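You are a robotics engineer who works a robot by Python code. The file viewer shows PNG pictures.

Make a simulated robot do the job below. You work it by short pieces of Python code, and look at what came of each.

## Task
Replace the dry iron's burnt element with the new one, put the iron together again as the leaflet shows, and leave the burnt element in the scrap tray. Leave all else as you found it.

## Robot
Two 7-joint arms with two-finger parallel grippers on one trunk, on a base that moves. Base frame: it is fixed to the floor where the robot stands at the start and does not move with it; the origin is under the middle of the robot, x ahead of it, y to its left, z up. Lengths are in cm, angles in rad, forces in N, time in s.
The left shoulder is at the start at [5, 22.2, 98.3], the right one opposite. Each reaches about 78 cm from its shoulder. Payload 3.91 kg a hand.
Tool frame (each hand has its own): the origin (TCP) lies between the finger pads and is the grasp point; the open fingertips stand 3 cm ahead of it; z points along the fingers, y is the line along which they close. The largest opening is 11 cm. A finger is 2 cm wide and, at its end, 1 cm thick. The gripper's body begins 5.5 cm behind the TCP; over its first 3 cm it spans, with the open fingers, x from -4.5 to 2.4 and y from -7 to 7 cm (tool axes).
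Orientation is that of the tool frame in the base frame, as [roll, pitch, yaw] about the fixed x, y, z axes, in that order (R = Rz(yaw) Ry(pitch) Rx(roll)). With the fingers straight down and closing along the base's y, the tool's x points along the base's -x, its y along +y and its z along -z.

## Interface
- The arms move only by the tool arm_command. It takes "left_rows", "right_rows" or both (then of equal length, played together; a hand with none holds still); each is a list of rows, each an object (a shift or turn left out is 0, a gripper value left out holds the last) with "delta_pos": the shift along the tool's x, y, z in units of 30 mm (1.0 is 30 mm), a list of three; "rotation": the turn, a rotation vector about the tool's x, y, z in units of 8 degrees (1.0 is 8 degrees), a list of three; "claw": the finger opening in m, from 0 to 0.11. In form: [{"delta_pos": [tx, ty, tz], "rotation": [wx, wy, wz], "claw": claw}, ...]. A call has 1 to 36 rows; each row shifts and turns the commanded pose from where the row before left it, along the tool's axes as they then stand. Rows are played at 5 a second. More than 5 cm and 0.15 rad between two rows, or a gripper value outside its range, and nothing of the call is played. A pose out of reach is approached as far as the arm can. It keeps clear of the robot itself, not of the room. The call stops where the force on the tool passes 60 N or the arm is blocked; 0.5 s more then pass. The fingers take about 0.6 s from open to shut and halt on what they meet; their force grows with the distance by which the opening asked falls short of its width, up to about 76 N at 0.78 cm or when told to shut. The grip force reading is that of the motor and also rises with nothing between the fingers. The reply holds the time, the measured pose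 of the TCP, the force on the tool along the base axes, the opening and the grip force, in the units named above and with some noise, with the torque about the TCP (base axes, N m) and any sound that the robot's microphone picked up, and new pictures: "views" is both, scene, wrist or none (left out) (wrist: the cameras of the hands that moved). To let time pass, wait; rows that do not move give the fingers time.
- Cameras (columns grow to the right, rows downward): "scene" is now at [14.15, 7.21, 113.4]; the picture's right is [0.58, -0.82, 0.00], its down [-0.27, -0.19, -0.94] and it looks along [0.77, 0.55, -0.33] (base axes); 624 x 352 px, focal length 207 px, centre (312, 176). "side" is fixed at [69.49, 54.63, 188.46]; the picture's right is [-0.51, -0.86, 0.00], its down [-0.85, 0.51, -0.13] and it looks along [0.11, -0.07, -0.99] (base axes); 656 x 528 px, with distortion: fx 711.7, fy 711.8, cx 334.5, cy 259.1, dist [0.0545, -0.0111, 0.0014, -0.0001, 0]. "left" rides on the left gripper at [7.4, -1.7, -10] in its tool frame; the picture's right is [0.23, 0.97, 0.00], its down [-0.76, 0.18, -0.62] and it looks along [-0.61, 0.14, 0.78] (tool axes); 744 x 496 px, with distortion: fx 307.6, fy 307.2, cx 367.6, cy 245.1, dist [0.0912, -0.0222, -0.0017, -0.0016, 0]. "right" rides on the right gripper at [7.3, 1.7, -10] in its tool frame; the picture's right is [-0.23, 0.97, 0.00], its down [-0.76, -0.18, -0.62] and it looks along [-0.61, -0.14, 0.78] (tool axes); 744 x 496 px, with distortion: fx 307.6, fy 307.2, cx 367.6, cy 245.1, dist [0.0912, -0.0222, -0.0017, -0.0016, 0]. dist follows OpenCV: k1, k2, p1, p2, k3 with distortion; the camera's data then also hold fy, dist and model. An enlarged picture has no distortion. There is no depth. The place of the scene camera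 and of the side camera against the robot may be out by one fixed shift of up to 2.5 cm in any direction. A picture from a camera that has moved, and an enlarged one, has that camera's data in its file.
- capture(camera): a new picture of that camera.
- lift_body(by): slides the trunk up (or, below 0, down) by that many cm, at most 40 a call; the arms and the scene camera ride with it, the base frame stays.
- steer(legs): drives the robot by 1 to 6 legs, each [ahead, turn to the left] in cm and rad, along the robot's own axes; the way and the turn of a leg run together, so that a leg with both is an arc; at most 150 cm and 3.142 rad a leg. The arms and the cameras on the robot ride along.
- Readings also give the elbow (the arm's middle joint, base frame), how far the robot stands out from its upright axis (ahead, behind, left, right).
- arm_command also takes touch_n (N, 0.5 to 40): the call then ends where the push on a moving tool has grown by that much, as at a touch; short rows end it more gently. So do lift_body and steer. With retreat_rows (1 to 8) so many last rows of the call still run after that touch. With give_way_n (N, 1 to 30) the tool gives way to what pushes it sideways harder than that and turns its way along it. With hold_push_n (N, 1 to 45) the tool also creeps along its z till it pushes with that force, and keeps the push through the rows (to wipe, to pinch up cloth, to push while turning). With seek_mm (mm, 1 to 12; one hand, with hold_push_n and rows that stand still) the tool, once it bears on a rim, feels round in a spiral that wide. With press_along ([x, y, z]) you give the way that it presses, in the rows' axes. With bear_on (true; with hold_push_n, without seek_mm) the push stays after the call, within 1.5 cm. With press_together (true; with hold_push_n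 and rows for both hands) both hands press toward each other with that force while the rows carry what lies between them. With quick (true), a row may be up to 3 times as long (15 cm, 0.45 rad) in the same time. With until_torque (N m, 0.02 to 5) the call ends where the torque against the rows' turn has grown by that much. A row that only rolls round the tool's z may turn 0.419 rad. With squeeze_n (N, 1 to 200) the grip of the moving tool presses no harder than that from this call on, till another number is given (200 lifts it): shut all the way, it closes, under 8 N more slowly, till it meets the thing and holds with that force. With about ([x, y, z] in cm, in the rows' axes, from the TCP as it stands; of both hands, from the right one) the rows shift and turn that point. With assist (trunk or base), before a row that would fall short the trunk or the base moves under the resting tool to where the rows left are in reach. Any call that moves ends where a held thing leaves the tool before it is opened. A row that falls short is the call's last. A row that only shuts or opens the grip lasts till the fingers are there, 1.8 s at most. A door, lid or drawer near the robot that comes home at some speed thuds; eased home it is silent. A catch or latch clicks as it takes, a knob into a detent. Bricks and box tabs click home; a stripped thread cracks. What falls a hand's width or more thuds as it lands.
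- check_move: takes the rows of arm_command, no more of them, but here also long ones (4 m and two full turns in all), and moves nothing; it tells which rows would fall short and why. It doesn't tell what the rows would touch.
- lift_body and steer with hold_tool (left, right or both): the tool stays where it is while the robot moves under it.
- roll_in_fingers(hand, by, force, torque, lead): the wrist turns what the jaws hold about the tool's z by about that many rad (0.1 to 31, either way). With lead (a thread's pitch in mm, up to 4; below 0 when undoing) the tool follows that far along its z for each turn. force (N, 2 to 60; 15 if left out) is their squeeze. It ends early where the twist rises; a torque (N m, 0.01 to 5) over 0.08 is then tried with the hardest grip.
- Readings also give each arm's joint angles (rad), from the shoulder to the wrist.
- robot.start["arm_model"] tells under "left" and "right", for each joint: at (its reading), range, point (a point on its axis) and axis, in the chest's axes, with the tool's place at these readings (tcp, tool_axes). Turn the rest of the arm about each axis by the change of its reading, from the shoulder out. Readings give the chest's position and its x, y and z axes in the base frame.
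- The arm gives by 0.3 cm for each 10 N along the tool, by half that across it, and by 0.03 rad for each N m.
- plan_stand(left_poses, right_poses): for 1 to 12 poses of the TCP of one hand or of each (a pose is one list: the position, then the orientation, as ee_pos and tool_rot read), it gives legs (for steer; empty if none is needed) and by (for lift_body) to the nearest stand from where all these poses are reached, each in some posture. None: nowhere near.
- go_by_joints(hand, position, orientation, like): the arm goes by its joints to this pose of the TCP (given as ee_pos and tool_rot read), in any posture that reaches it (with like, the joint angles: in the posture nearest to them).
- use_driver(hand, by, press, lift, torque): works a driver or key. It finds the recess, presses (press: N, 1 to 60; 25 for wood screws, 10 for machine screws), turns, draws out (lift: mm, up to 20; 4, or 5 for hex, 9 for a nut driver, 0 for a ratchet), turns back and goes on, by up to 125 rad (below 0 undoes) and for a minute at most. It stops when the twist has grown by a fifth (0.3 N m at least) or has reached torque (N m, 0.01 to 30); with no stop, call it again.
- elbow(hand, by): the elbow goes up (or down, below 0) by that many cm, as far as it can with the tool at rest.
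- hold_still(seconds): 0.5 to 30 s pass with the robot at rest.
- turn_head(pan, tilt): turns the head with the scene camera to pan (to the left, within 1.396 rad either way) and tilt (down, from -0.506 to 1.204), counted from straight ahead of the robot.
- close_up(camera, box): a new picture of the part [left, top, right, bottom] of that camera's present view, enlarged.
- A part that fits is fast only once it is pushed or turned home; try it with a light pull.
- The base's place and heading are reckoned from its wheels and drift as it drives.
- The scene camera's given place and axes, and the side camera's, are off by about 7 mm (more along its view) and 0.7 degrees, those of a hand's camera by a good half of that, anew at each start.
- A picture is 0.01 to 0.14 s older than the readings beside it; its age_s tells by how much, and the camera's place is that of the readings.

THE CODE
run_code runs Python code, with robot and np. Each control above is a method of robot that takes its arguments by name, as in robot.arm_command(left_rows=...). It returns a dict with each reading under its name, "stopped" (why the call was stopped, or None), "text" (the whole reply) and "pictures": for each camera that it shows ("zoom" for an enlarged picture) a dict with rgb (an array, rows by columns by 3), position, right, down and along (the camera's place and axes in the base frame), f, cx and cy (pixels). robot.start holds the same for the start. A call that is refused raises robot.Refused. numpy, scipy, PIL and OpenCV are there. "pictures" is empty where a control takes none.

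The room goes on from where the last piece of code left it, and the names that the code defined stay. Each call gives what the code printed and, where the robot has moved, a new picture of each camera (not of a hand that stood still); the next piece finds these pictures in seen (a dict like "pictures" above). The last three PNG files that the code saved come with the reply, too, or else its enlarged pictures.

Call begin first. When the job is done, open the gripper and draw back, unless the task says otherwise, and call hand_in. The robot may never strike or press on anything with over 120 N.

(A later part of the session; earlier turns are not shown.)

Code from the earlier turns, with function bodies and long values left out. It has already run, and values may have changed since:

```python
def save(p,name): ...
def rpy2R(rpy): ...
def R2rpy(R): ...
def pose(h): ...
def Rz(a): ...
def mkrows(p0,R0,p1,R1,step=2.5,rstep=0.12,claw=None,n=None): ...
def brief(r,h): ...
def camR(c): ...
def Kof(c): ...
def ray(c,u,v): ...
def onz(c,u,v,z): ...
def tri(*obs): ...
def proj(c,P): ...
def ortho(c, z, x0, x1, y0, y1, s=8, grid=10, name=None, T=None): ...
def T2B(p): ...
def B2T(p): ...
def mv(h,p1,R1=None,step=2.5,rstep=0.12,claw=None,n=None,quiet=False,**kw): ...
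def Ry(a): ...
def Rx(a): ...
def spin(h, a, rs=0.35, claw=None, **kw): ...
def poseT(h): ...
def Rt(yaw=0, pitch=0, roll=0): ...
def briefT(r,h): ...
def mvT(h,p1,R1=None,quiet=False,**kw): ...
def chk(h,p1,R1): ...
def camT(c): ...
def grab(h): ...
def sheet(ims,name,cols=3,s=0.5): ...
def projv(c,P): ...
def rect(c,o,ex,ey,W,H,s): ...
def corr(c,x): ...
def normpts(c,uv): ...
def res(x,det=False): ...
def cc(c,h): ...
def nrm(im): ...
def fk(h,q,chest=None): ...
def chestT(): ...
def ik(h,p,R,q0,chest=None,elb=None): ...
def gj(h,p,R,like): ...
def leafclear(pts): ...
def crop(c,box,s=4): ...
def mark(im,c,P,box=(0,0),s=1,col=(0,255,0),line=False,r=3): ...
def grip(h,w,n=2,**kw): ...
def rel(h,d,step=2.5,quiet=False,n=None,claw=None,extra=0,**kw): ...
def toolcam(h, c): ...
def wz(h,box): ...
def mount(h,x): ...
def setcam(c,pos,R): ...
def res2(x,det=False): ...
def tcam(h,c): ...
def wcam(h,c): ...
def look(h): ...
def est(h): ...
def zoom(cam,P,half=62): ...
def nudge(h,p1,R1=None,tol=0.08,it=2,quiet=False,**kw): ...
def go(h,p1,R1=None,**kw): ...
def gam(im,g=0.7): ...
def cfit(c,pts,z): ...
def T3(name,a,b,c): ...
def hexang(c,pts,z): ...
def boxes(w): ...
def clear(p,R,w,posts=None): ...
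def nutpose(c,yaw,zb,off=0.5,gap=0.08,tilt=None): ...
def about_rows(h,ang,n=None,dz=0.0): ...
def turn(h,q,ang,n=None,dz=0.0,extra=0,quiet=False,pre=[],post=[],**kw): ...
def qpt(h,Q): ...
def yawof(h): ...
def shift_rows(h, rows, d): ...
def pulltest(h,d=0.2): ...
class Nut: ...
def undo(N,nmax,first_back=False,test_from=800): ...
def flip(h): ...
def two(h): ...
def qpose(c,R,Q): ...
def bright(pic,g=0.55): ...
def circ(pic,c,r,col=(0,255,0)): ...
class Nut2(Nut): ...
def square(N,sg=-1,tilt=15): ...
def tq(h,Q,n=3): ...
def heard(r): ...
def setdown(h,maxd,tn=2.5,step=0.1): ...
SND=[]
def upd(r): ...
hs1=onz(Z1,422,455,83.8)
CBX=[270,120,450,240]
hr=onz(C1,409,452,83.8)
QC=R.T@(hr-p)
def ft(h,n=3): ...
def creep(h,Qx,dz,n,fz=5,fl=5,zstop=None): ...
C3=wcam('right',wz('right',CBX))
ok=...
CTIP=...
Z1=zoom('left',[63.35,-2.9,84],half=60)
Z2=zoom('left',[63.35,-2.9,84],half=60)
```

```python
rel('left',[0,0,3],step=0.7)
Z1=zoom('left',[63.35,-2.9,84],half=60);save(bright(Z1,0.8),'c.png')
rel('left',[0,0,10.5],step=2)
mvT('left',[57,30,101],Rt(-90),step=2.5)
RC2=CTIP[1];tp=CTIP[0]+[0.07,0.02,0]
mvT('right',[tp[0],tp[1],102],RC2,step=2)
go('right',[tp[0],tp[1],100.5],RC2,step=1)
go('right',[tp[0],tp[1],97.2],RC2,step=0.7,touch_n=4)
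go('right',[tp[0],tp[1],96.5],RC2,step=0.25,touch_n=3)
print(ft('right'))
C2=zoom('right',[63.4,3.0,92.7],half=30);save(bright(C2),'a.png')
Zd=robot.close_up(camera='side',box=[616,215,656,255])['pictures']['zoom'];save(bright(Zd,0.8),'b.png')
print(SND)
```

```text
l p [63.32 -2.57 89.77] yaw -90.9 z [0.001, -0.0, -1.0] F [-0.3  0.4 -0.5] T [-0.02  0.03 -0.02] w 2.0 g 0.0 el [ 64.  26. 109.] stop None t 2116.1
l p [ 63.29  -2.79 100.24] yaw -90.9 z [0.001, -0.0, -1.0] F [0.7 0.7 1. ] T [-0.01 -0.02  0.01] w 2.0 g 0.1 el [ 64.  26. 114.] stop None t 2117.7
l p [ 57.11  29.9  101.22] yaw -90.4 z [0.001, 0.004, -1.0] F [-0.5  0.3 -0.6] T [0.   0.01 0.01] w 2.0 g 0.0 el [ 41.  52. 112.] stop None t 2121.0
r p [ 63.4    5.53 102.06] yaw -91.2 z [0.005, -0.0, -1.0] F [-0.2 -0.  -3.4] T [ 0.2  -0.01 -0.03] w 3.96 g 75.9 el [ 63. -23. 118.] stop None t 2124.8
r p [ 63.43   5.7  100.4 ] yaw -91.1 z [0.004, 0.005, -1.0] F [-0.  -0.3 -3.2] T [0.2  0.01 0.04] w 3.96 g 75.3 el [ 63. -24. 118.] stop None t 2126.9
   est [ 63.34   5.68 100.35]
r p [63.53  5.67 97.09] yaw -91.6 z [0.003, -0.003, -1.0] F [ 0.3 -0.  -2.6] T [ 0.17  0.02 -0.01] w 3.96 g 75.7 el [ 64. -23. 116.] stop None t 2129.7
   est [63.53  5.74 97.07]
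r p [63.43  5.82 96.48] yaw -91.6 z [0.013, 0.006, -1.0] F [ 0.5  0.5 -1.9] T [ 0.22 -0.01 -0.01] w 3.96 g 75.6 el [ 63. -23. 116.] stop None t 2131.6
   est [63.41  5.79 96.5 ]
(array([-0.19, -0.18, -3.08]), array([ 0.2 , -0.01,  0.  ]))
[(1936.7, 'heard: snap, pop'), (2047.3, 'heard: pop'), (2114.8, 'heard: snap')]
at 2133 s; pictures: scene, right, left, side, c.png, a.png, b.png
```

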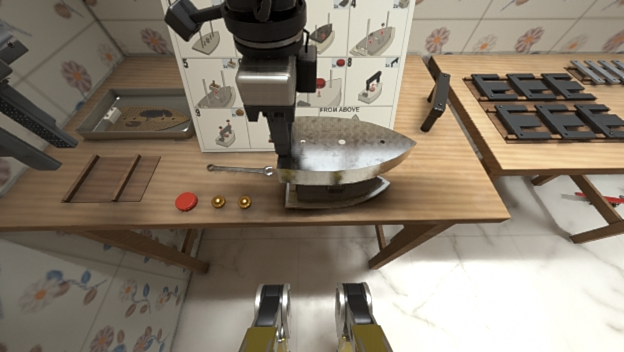

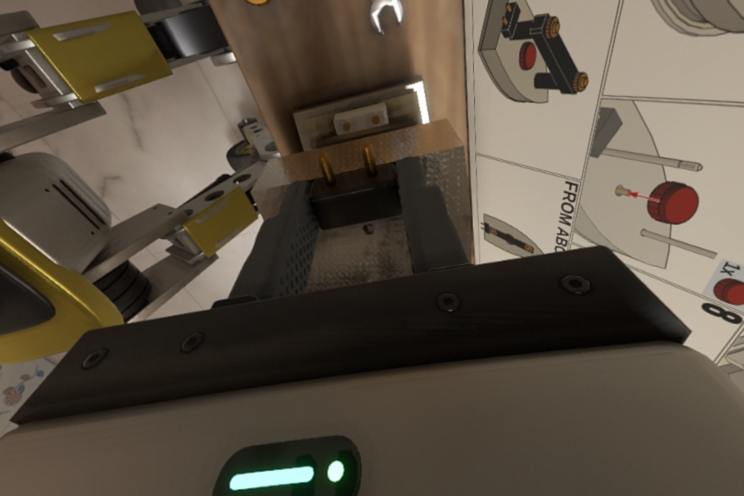

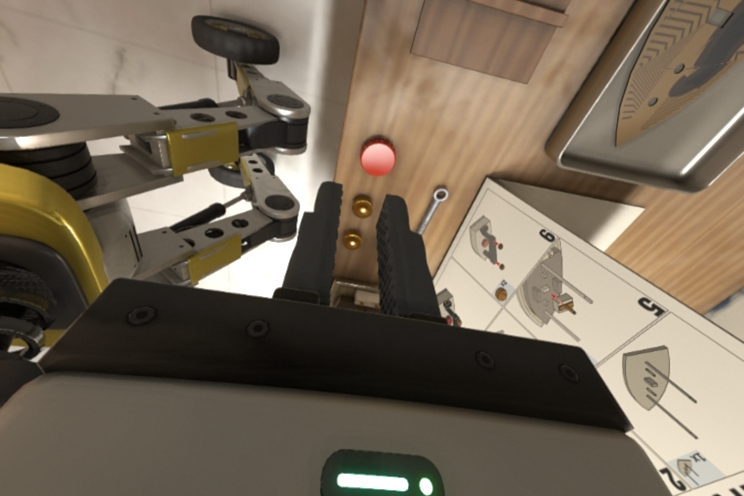

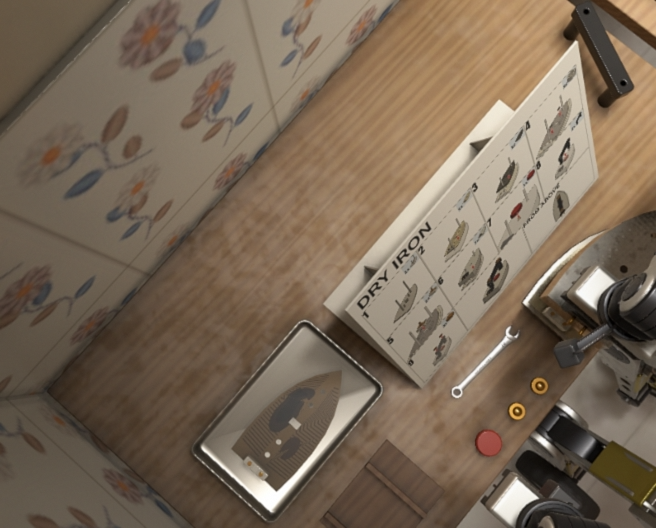

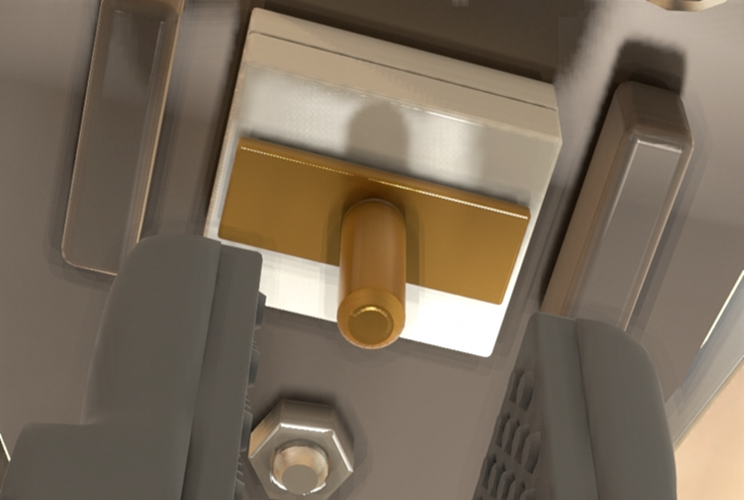

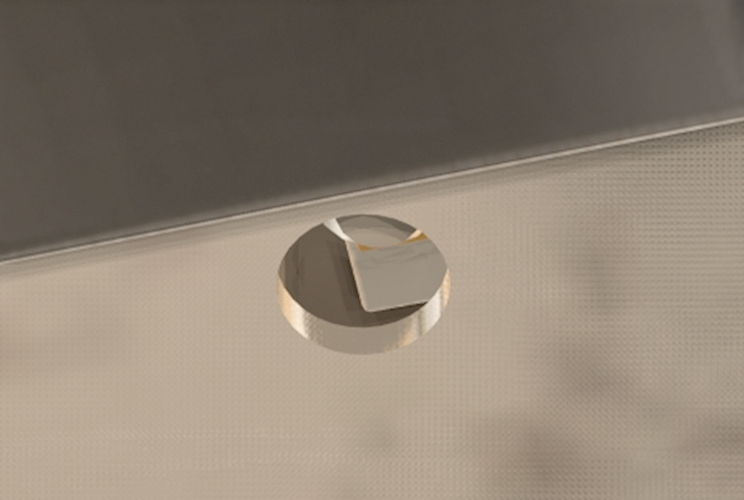

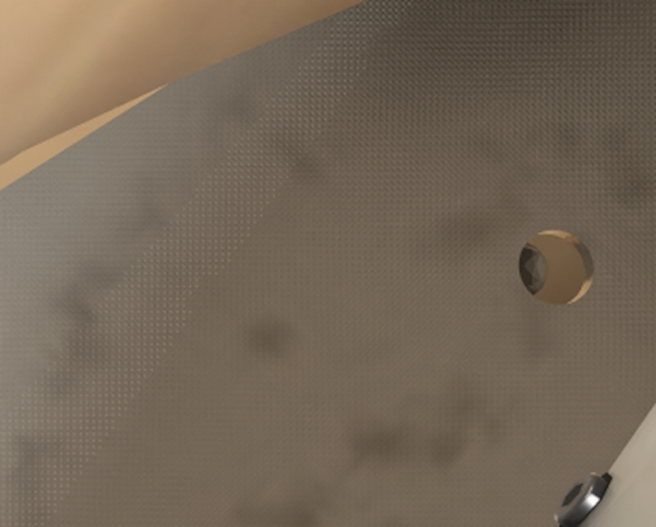

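```python
p,R=C2['tool'];print(onz(C2,372,211,92.6),onz(C2,364,284,p[2]-3.3))
rows=shift_rows('right',about_rows('right',0.4,1),np.array([0.05,0,0]))+[{}]*2
r=upd(robot.arm_command(right_rows=rows,about=list(map(float,QC))));briefT(r,'right')
C2=zoom('right',[63.4,3.0,92.7],half=30);Zd=robot.close_up(camera='side',box=[616,215,656,255])['pictures']['zoom'];save(bright(Zd,0.8),'c.png')
t=setdown('right',0.9,3,0.07)
print(ft('right'),est('right')[0])
C2=zoom('right',[63.45,2.95,92.7],half=30);save(bright(C2),'a.png')
Zd=robot.close_up(camera='side',box=[616,215,656,255])['pictures']['zoom'];save(bright(Zd,0.8),'b.png')
```

```text
[63.44  3.14 92.6 ] [63.4   3.18 93.2 ]
r p [63.47  5.67 96.45] yaw -91.0 z [0.014, 0.002, -1.0] F [ 0.1 -0.1 -4.5] T [ 0.2  -0.03  0.  ] w 3.96 g 75.8 el [ 64. -23. 116.] stop None t 2133.8
r p [63.53  5.79 95.56] yaw -91.1 z [0.013, 0.002, -1.0] F [ 0.2  0.  -3. ] T [ 0.2  -0.   -0.04] w 3.96 g 75.9 el [ 63. -23. 115.] stop None t 2137.4
   NO touch  []
(array([-0.57,  0.3 , -3.03]), array([ 0.19,  0.01, -0.07])) [63.54  5.83 95.6 ]
at 2139 s; pictures: scene, right, side, c.png, a.png, b.png
```

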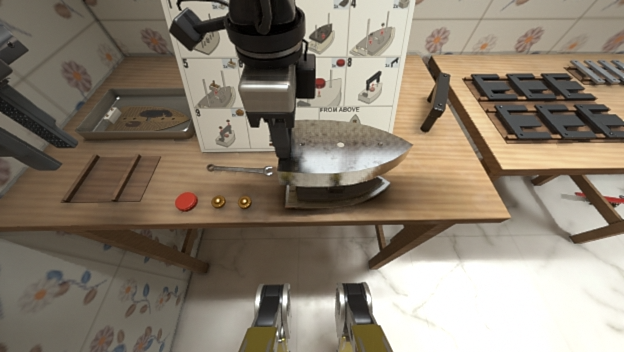

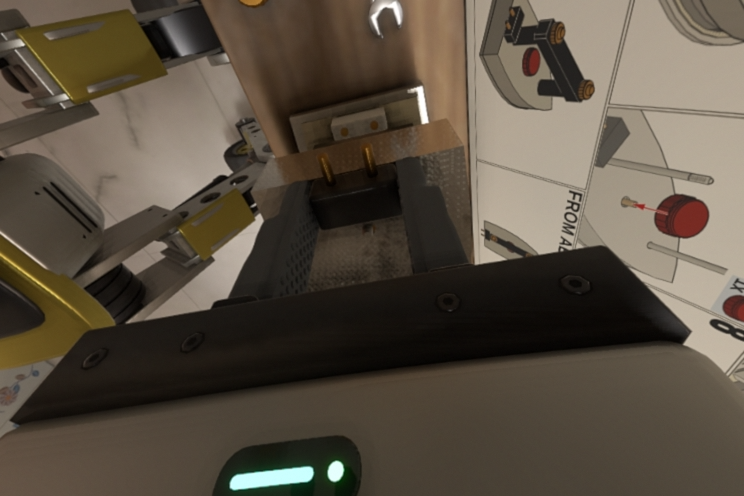

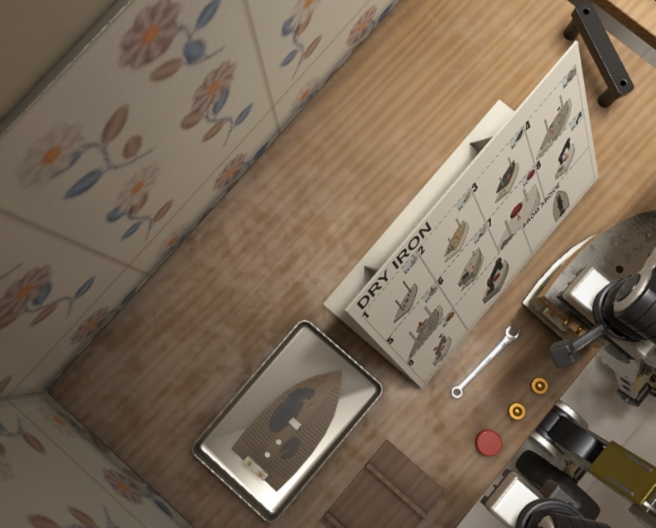

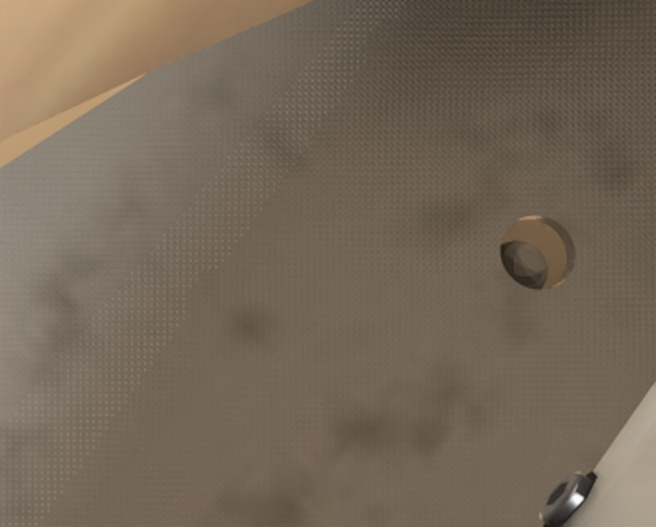

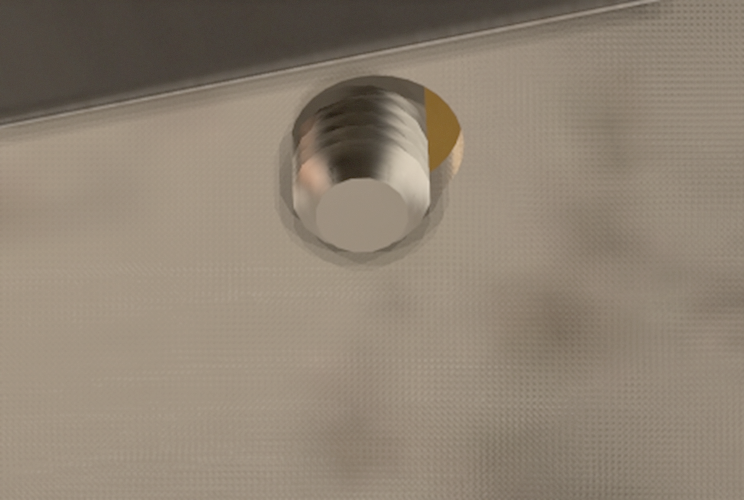

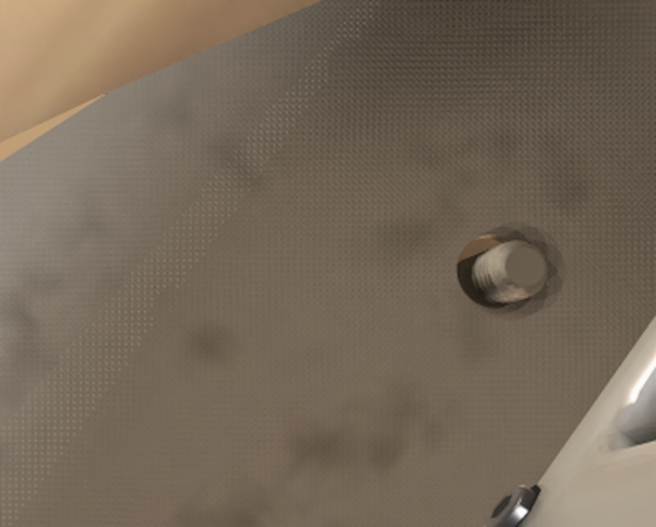

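```python
p,R=est('right')
mvT('right',poseT('right')[0]+[-0.08,-0.03,-0.6],RC2,step=0.2,touch_n=4)
ok=True
for tz in (93.2,91.2,89.4):
    z=est('right')[0][2]
    r=rel('right',[0,0,tz-z],step=0.3,touch_n=4)
    print(ft('right',1),est('right')[0])
    if r['stopped']: ok=False;break
if ok:
    t=setdown('right',1.9,4,0.1)
    print(ft('right'),est('right')[0])
C2=wcam('right',wz('right',CBX));save(bright(C2,0.8),'a.png')
Zs=zoom('scene',[63.3,-2.0,84],half=80);save(bright(Zs,0.8),'b.png')
```

```text
r p [63.37  5.55 95.09] yaw -91.1 z [0.004, -0.001, -1.0] F [ 0.9 -0.1 -2.8] T [ 0.18 -0.01 -0.01] w 3.96 g 75.7 el [ 63. -23. 115.] stop None t 2140.1
r p [63.43  5.75 93.26] yaw -91.1 z [0.004, -0.001, -1.0] F [ 0.  -0.5 -3.2] T [ 0.15  0.01 -0.03] w 3.96 g 76.4 el [ 64. -23. 114.] stop None t 2141.8
(array([-0.41,  0.17, -3.16]), array([ 0.14, -0.03,  0.  ])) [63.42  5.83 93.24]
r p [63.4   5.73 91.15] yaw -91.2 z [0.006, 0.001, -1.0] F [ 0.4  0.3 -3. ] T [0.2  0.03 0.01] w 3.96 g 76.2 el [ 64. -23. 113.] stop None t 2144.4
(array([-0.09, -0.1 , -2.79]), array([ 0.19, -0.03,  0.  ])) [63.42  5.73 91.15]
r p [63.46  5.78 89.4 ] yaw -91.2 z [0.006, 0.001, -1.0] F [-0.4 -0.3 -3. ] T [ 0.22 -0.02  0.03] w 3.96 g 75.8 el [ 64. -23. 112.] stop None t 2146.5
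(array([-0.32, -0.51, -2.86]), array([ 0.16,  0.02, -0.03])) [63.43  5.8  89.43]
r p [63.35  5.63 88.01] yaw -91.1 z [0.005, -0.003, -1.0] F [-0.3  0.  -1.8] T [ 0.08 -0.02 -0.01] w 3.96 g 75.8 el [ 64. -23. 111.] stop None t 2151.7
   touched stopped in row 18 (right hand): the force on the tool change []
(array([ 0.2 , -0.19, -2.54]), array([ 0.04, -0.02,  0.  ])) [63.37  5.66 87.98]
at 2153 s; pictures: scene, right, side, a.png, b.png
```

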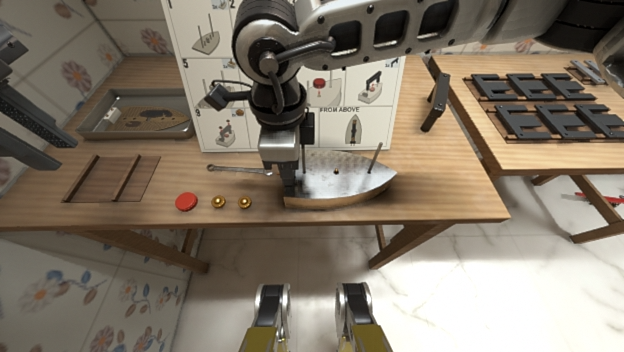

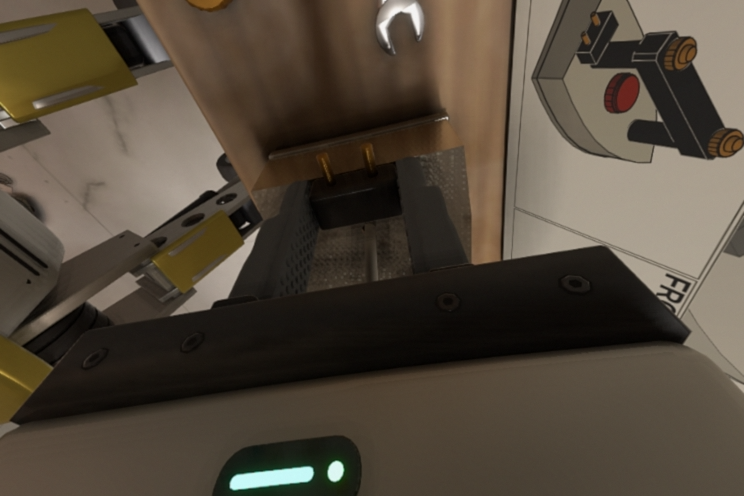

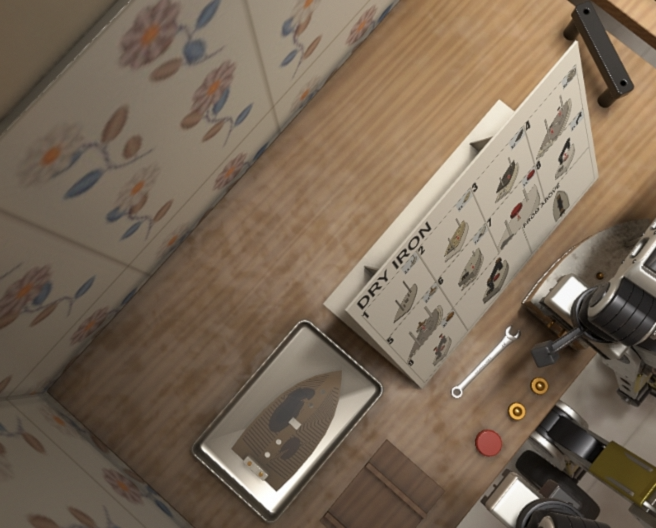

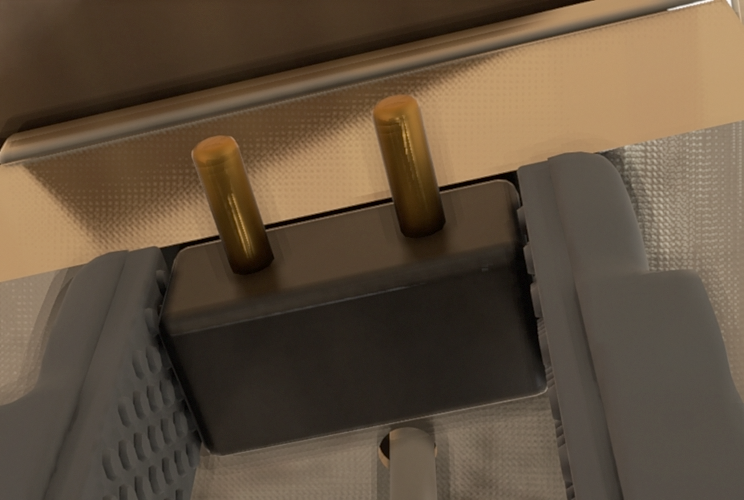

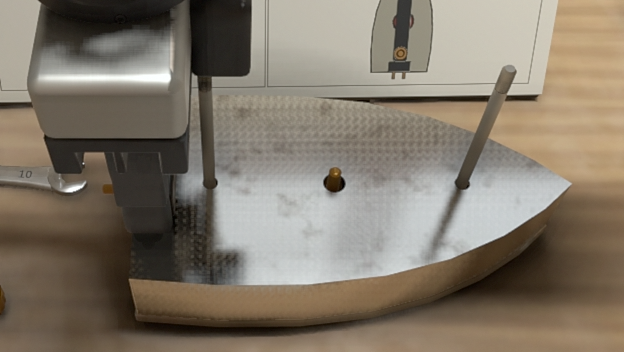

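```python
rel('right',[0.07,0.04,0.02],n=1,extra=2)
for i in range(4):
    r=rel('right',[0,0,-0.1],n=1,extra=2,quiet=True);f,t=ft('right',1);print(poseT('right')[0],f,t)
    if f[2]>2: break
grip('right',0.056,2)
C2=wcam('right',wz('right',CBX));save(bright(C2,0.8),'a.png')
rel('right',[0,0,4],step=1,touch_n=4)
rel('right',[0,0,10],step=2)
mvT('right',[54,-28,104],Rt(-60),step=2.5)
Zs=zoom('scene',[63.3,-2.0,84],half=75);save(bright(Zs,0.8),'b.png')
go('left',[59.7,25.5,87],Rt(-90),step=2,claw=0.051)
K1=zoom('left',[59.7,25.5,81],half=70);save(K1,'c.png')
print(SND)
```

```text
r p [63.6   5.73 88.01] yaw -91.1 z [0.005, -0.001, -1.0] F [-1.  -0.7 -2.5] T [ 0.13 -0.   -0.04] w 3.96 g 75.8 el [ 64. -23. 111.] stop None t 2153.9
[63.61  5.68 87.96] [-0.4   0.32 -0.05] [ 0.02  0.03 -0.02]
[63.61  5.68 87.96] [ 0.06 -0.19  2.4 ] [0.   0.01 0.  ]
r p [63.61  5.68 87.97] yaw -91.1 z [0.004, -0.002, -1.0] F [0.6 0.8 0.6] T [-0.05  0.02  0.01] w 5.63 g 0.1 el [ 64. -23. 111.] stop None t 2157.7
r p [63.57  5.72 91.9 ] yaw -91.1 z [0.004, -0.002, -1.0] F [ 0.6 -0.2 -0.2] T [ 0.03 -0.01 -0.01] w 5.63 g 0.0 el [ 64. -23. 113.] stop None t 2159.7
r p [ 63.51   5.59 101.9 ] yaw -91.1 z [0.004, -0.002, -1.0] F [ 0.1  0.3 -0.2] T [0.02 0.   0.01] w 5.63 g 0.0 el [ 63. -23. 118.] stop None t 2161.1
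r p [ 54.07 -27.69 103.71] yaw -59.9 z [0.004, 0.005, -1.0] F [-0.3  0.5  0.1] T [0.   0.01 0.01] w 5.63 g 0.0 el [ 39. -50. 112.] stop None t 2164.4
l p [59.65 25.59 87.05] yaw -89.9 z [0.001, 0.0, -1.0] F [-1.   0.1  0.1] T [-0.03  0.   -0.01] w 5.09 g 0.1 el [ 46.  51. 108.] stop None t 2167.0
   est [59.7  25.56 87.04]
[(1936.7, 'heard: snap, pop'), (2047.3, 'heard: pop'), (2114.8, 'heard: snap')]
at 2167 s; pictures: scene, right, left, side, a.png, b.png, c.png
```

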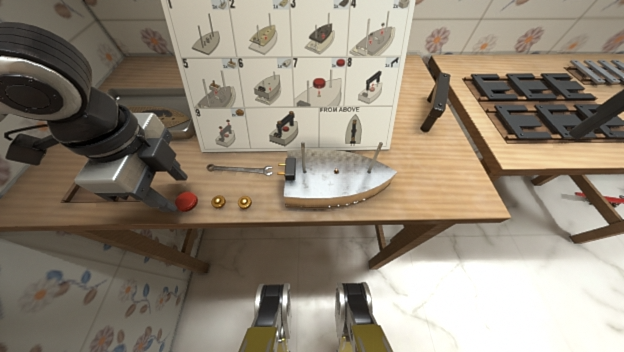

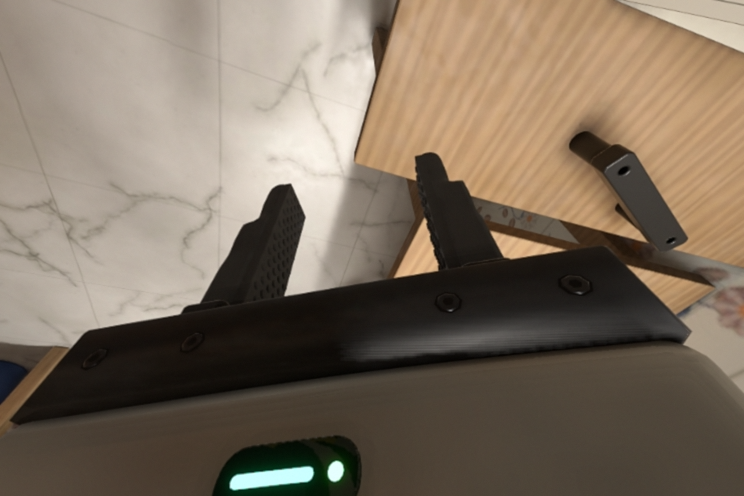

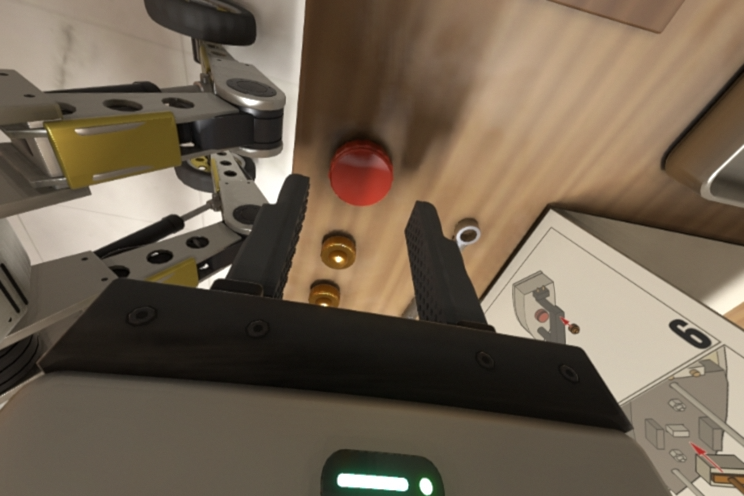

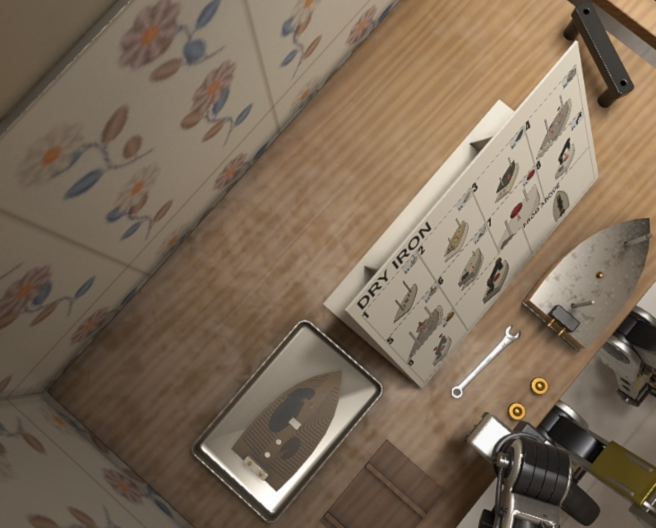

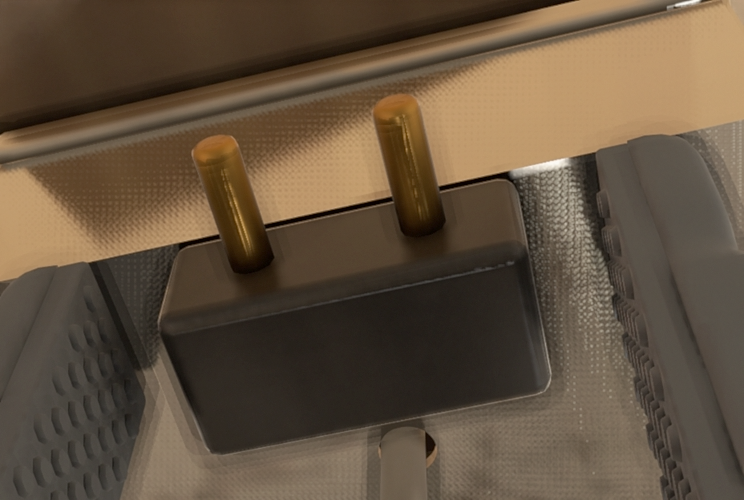

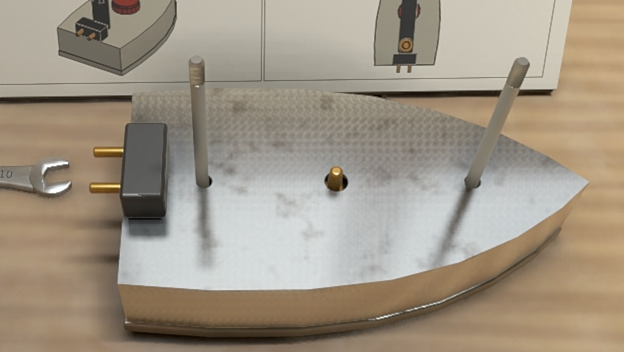

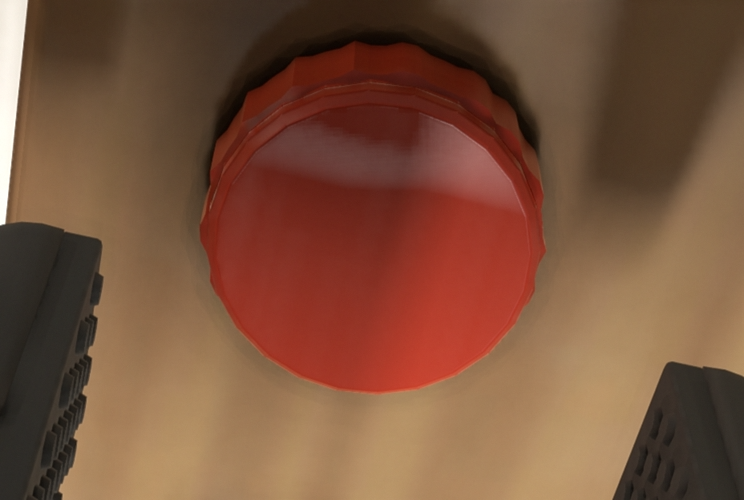

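```python
kp=[(368,105),(415,111),(323,110),(283,128),(456,127),(375,392),(300,378),(450,376),(215,245),(528,250)]
c=cfit(K1,kp,81.3);print(c)
go('left',[c[0][0],c[0][1],83.27],Rt(-90),step=0.7,touch_n=3)
grip('left',0.042,1);grip('left',0.0,2,squeeze_n=25)
K2=zoom('left',[c[0][0],c[0][1],81],half=75);save(K2,'a.png')
print(K2['tool'][0])
```

```text
(array([59.7 , 25.53, 81.3 ]), np.float64(1.686), 0.012)
l p [59.7  25.65 83.18] yaw -89.8 z [0.001, -0.002, -1.0] F [-0.7  1.1  1. ] T [-0.01  0.   -0.02] w 5.09 g 0.0 el [ 46.  51. 107.] stop None t 2170.2
   est [59.72 25.51 83.23]
l p [59.7  25.65 83.16] yaw -89.8 z [0.001, -0.002, -1.0] F [-0.1  0.   0.1] T [-0.   -0.03  0.  ] w 4.21 g 0.1 el [ 46.  51. 107.] stop None t 2170.8
l p [59.7  25.65 83.16] yaw -89.8 z [0.001, -0.002, -1.0] F [0.2 0.8 0. ] T [0.   0.01 0.04] w 3.68 g 21.4 el [ 46.  51. 107.] stop None t 2171.8
[59.72 25.51 83.22]
at 2172 s; pictures: scene, left, side, a.png
```

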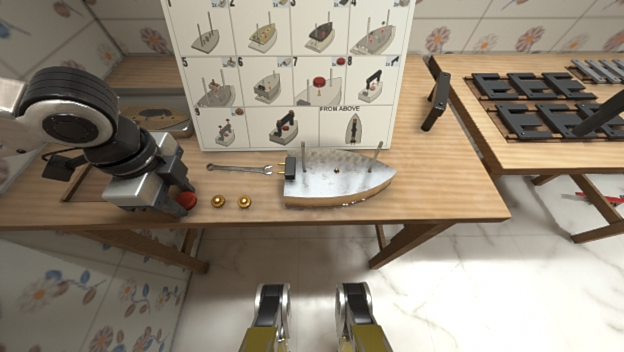

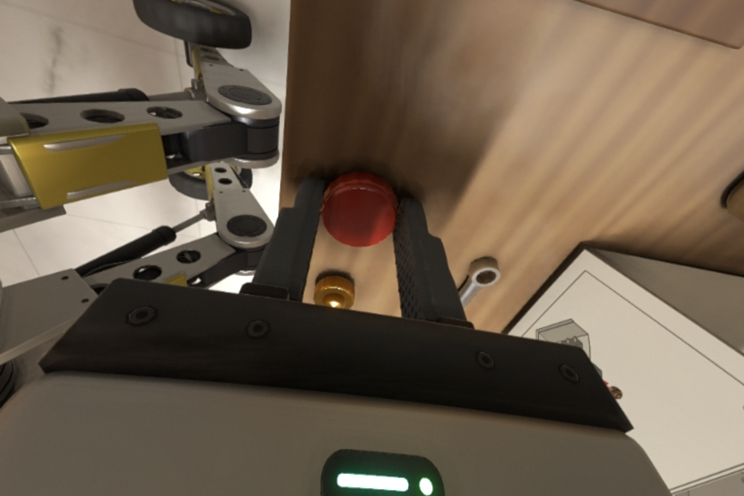

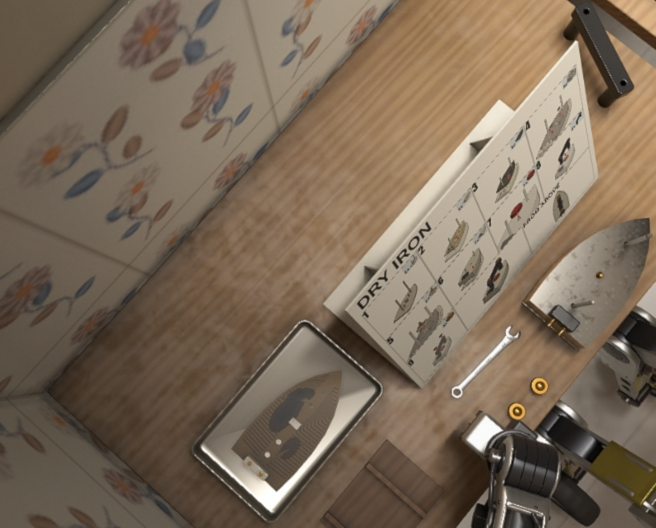

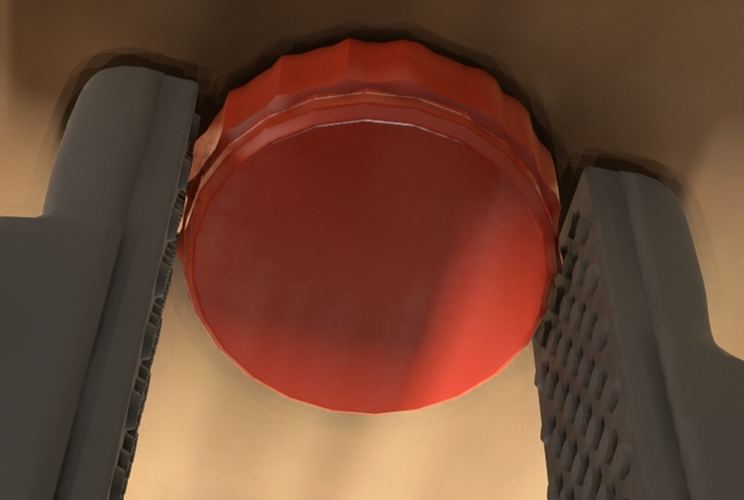

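```python
kp=[(366,120),(416,126),(462,145),(318,126),(275,143),(375,413),(290,398),(468,391),(195,255),(549,265)]
c=cfit(K2,kp,81.3);print(c, cfit(K2,[(350,39),(408,41),(283,56),(228,93),(490,75)],80))
p,RK=K2['tool'];QK=RK.T@(np.array([c[0][0],c[0][1],80.0])-p);print(QK,RK[:,2])
rel('left',[0,0,2],step=0.7)
rel('left',[0,0,13.5],step=2)
pt=qpose([63.4,-2.9,89.5],RK,QK)
mvT('left',[pt[0],pt[1],99],RK,step=2.5)
go('left',pt,RK,step=1,touch_n=4)
K3=zoom('left',[63.4,-2.9,86.3],half=45);save(bright(K3,0.8),'a.png')
print(projv(K3,[63.4,-2.9,85.55]))
```

```text
(array([59.73, 25.4 , 81.3 ]), np.float64(1.68), 0.01) (array([59.74, 25.32, 80.  ]), np.float64(1.927), 0.002)
[-0.1   0.01  3.22] [ 0. -0. -1.]
l p [59.73 25.57 85.24] yaw -89.8 z [0.001, -0.002, -1.0] F [-0.1 -1.   0.1] T [-0.01 -0.04  0.02] w 3.68 g 21.3 el [ 46.  51. 108.] stop None t 2172.7
l p [59.6  25.79 98.81] yaw -89.9 z [0.001, -0.002, -1.0] F [-0.1  0.4  0.4] T [ 0.03 -0.02  0.  ] w 3.68 g 21.4 el [ 46.  51. 112.] stop None t 2174.5
l p [63.5  -3.04 98.63] yaw -89.8 z [-0.001, -0.0, -1.0] F [0.2 1.4 0.1] T [0.01 0.03 0.02] w 3.68 g 21.3 el [ 64.  26. 115.] stop None t 2177.4
l p [63.22 -2.58 92.69] yaw -89.8 z [0.001, -0.002, -1.0] F [-0.1  0.4  0.6] T [ 0.03 -0.02 -0.02] w 3.68 g 21.1 el [ 64.  26. 112.] stop None t 2181.2
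   est [63.29 -2.65 92.69]
[[373.   200.72]]
at 2181 s; pictures: scene, left, side, a.png
```

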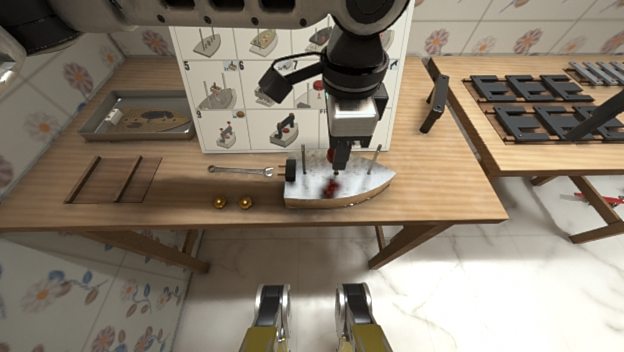

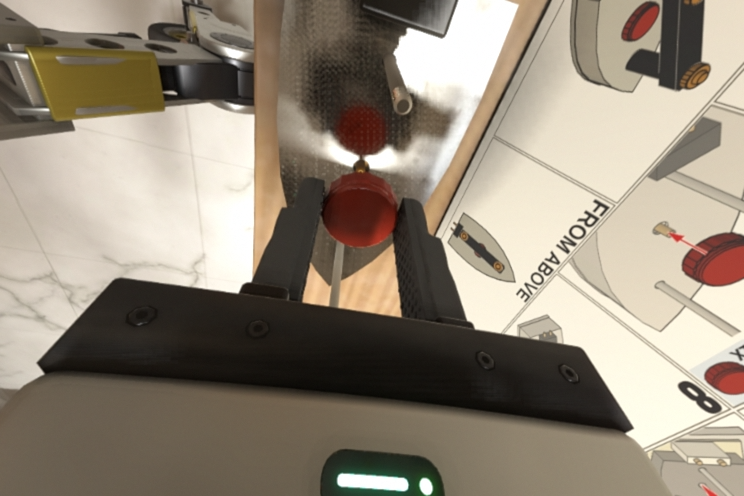

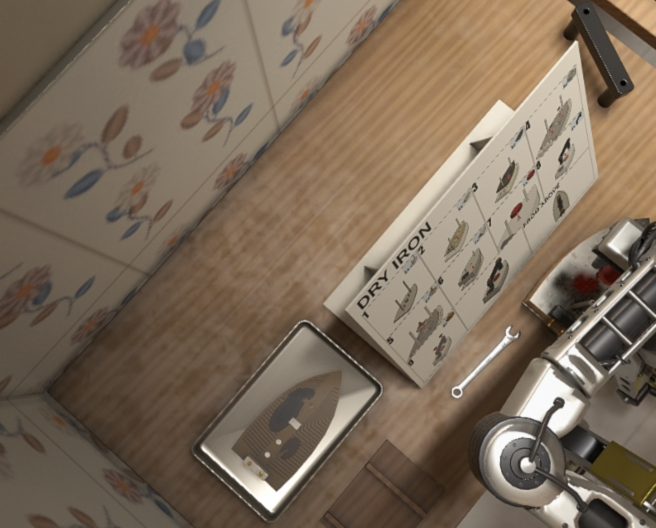

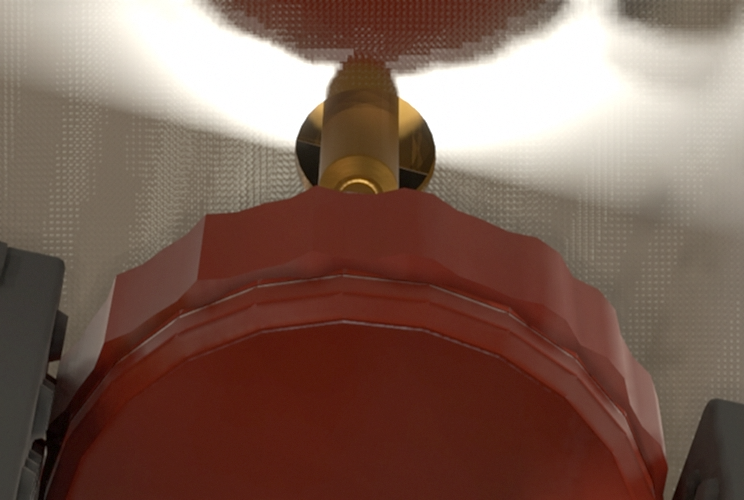

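```python
Ps=onz(K3,358,198,85.55);p,R=K3['tool'];print(Ps,p+R@QK)
pt=qpose([Ps[0],Ps[1],85.9],RK,QK)
go('left',pt,RK,step=0.5,touch_n=3)
nudge('left',pt,RK,tol=0.05,it=2)
p,R=est('left');print(p+R@QK)
creep('left',QK,-0.07,16,fz=2.5,fl=2.5,zstop=85.1)
```

```text
[63.29 -2.9  85.55] [63.3  -2.76 89.47]
l p [63.27 -2.71 89.07] yaw -89.8 z [0.001, -0.002, -1.0] F [-0.3  0.2  0.3] T [-0.02 -0.   -0.04] w 3.68 g 21.6 el [ 64.  26. 109.] stop None t 2184.4
   est [63.35 -2.83 89.04]
l p [63.18 -2.74 89.1 ] yaw -89.8 z [0.001, -0.002, -1.0] F [-0.1  0.6 -0.8] T [-0.03 -0.01 -0.02] w 3.68 g 20.7 el [ 64.  26. 110.] stop None t 2185.5
   est [63.27 -2.86 89.16]
[63.28 -2.97 85.94]
[63.24 -2.93 85.87] [-0.29  0.21  0.  ] [ 0.01  0.05 -0.02]
[63.24 -2.93 85.87] [ 0.17 -0.08  0.1 ] [-0.02 -0.06 -0.06]
[63.3  -2.86 85.77] [-0.29  0.19  0.12] [ 0.01 -0.03 -0.02]
[63.35 -2.87 85.58] [-0.1   0.01 -0.21] [-0.01  0.   -0.03]
[63.35 -2.87 85.58] [-0.2  -0.04  0.07] [0.01 0.04 0.  ]
[63.27 -2.86 85.51] [-0.19  0.09  0.28] [ 0.    0.   -0.03]
[63.27 -2.86 85.47] [ 0.05 -0.14  1.44] [-0.04 -0.05 -0.03]
[63.26 -2.86 85.47] [ 0.01 -0.    2.64] [-0.01  0.    0.  ]
at 2199 s; pictures: scene, left, side
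```

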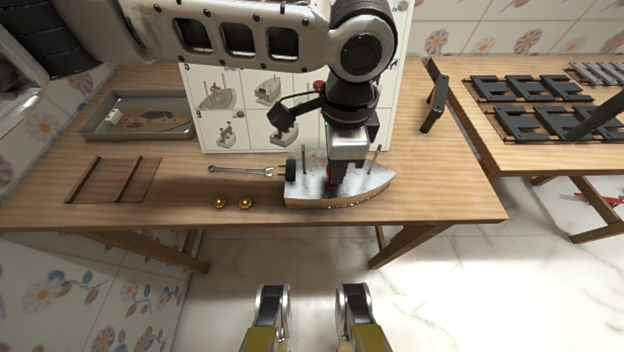

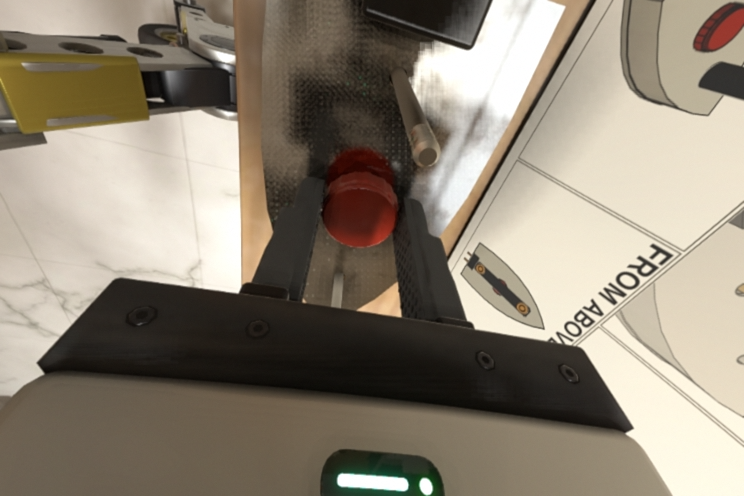

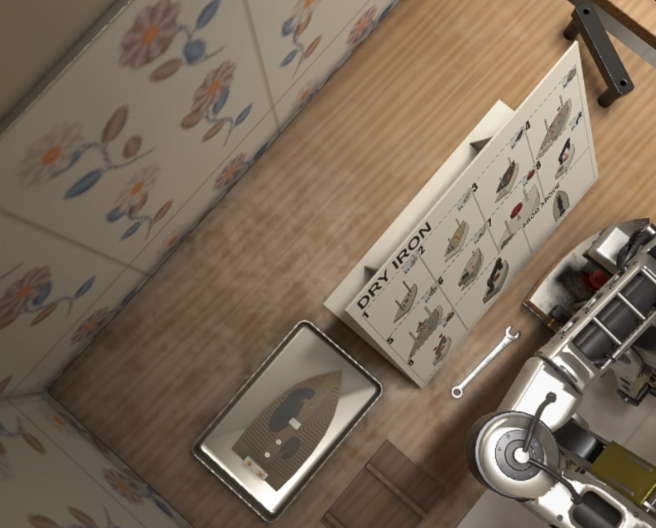

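```python
rel('left',[0,0,0.12],n=1,extra=2)
ZP1=zoom('left',[63.4,3.05,88.6],half=90);save(bright(ZP1,0.8),'a.png')
ZP2=zoom('left',[63.4,3.05,84.63],half=30);save(bright(ZP2,0.7),'b.png')
p,R=ZP1['tool'];print(p+R@QK)
```

```text
l p [63.12 -2.72 88.67] yaw -89.8 z [0.001, -0.002, -1.0] F [0.  0.3 0.8] T [ 0.01 -0.07 -0.01] w 3.68 g 21.5 el [ 64.  26. 109.] stop None t 2199.9
[63.26 -2.86 85.48]
at 2200 s; pictures: scene, side, a.png, b.png
```

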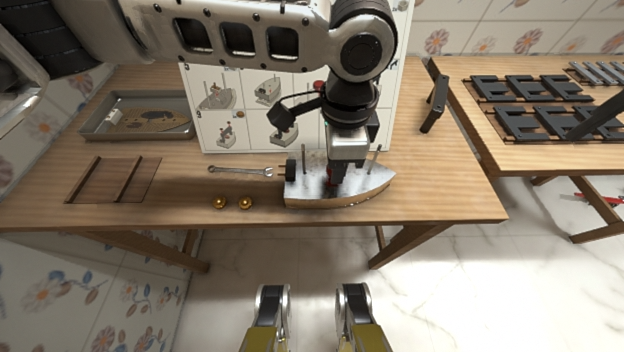

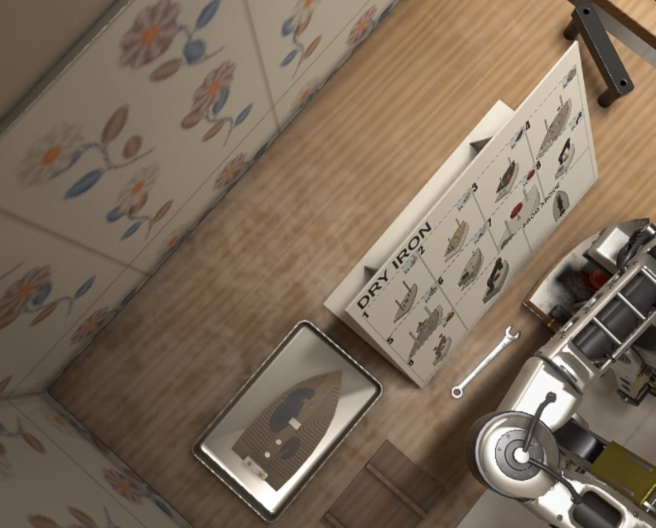

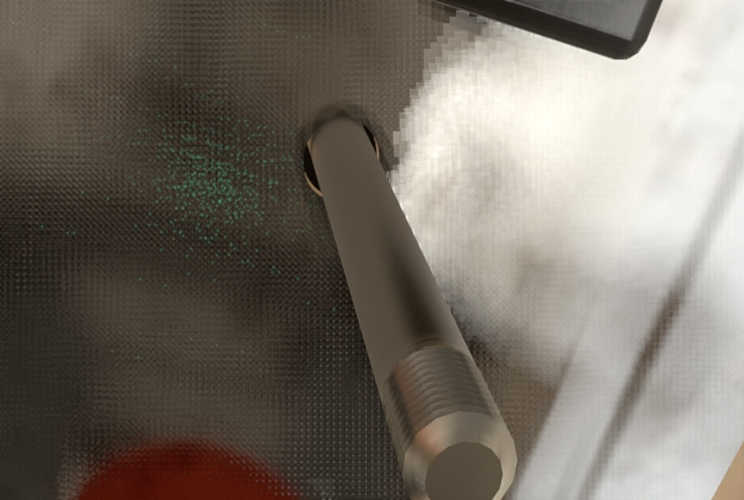

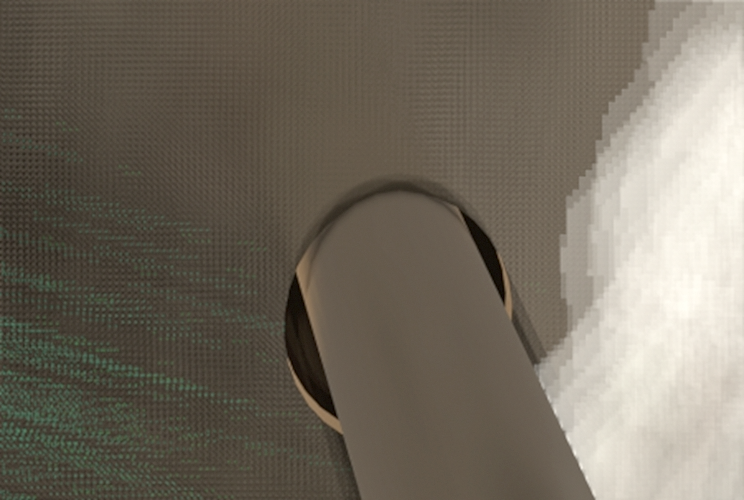

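```python
a=onz(ZP1,463,478,92.6);b=onz(ZP2,398,322,84.63);print(a,b,'knob',p+R@QK)
print('spindle est',a[:2]+5.93*np.array([-0.018,-1]),b[:2]+5.93*np.array([-0.018,-1]))
print('hole spacing', hr, hs1, np.linalg.norm(onz(Z1,377,266,83.8)-onz(Z1,422,455,83.8)) if False else '')
```

```text
[63.5   2.95 92.6 ] [63.55  2.86 84.63] knob [63.26 -2.86 85.48]
spindle est [63.39 -2.98] [63.44 -3.07]
hole spacing [ 62.41 -20.97  83.8 ] [ 62.13 -26.91  83.8 ]
at 2200 s; pictures: none, as the robot has not moved
```

```python
rel('left',[0,0,0.15],n=1,extra=1)
rel('left',[0.12,0,0],n=1,extra=2)
ZP1=zoom('left',[63.4,3.05,90],half=90);save(bright(ZP1,0.8),'a.png');p,R=ZP1['tool'];print(p+R@QK)
creep('left',QK,-0.07,14,fz=2.5,fl=2.5,zstop=85.1)
```

```text
l p [63.1  -2.72 88.9 ] yaw -89.8 z [0.001, -0.002, -1.0] F [-0.4 -0.3 -0.3] T [-0.05  0.02  0.  ] w 3.68 g 21.0 el [ 64.  26. 109.] stop None t 2200.5
l p [63.36 -2.73 88.82] yaw -89.8 z [0.001, -0.002, -1.0] F [ 0.6 -0.1  0.6] T [ 0.06  0.02 -0.02] w 3.68 g 21.3 el [ 64.  26. 109.] stop None t 2201.2
[63.42 -2.9  85.62]
[63.4  -2.88 85.52] [ 0.08  0.12 -0.03] [-0.   -0.01 -0.02]
[63.4  -2.88 85.52] [ 0.59  0.27 -0.32] [0.01 0.02 0.03]
[63.39 -2.84 85.46] [ 0.05 -0.26  0.64] [-0.08 -0.02  0.  ]
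[63.39 -2.91 85.31] [-1.08 -1.39  0.32] [-0.03  0.    0.01]
[63.38 -2.91 85.29] [-0.35 -0.63 -0.64] [-0.01  0.03  0.  ]
[63.33 -2.91 85.26] [-0.04  0.3  -0.34] [-0.01  0.01  0.  ]
[63.33 -2.91 85.  ] [-0.2  -0.15 -0.42] [ 0.02 -0.04 -0.03]
at 2213 s; pictures: scene, left, side, a.png
```

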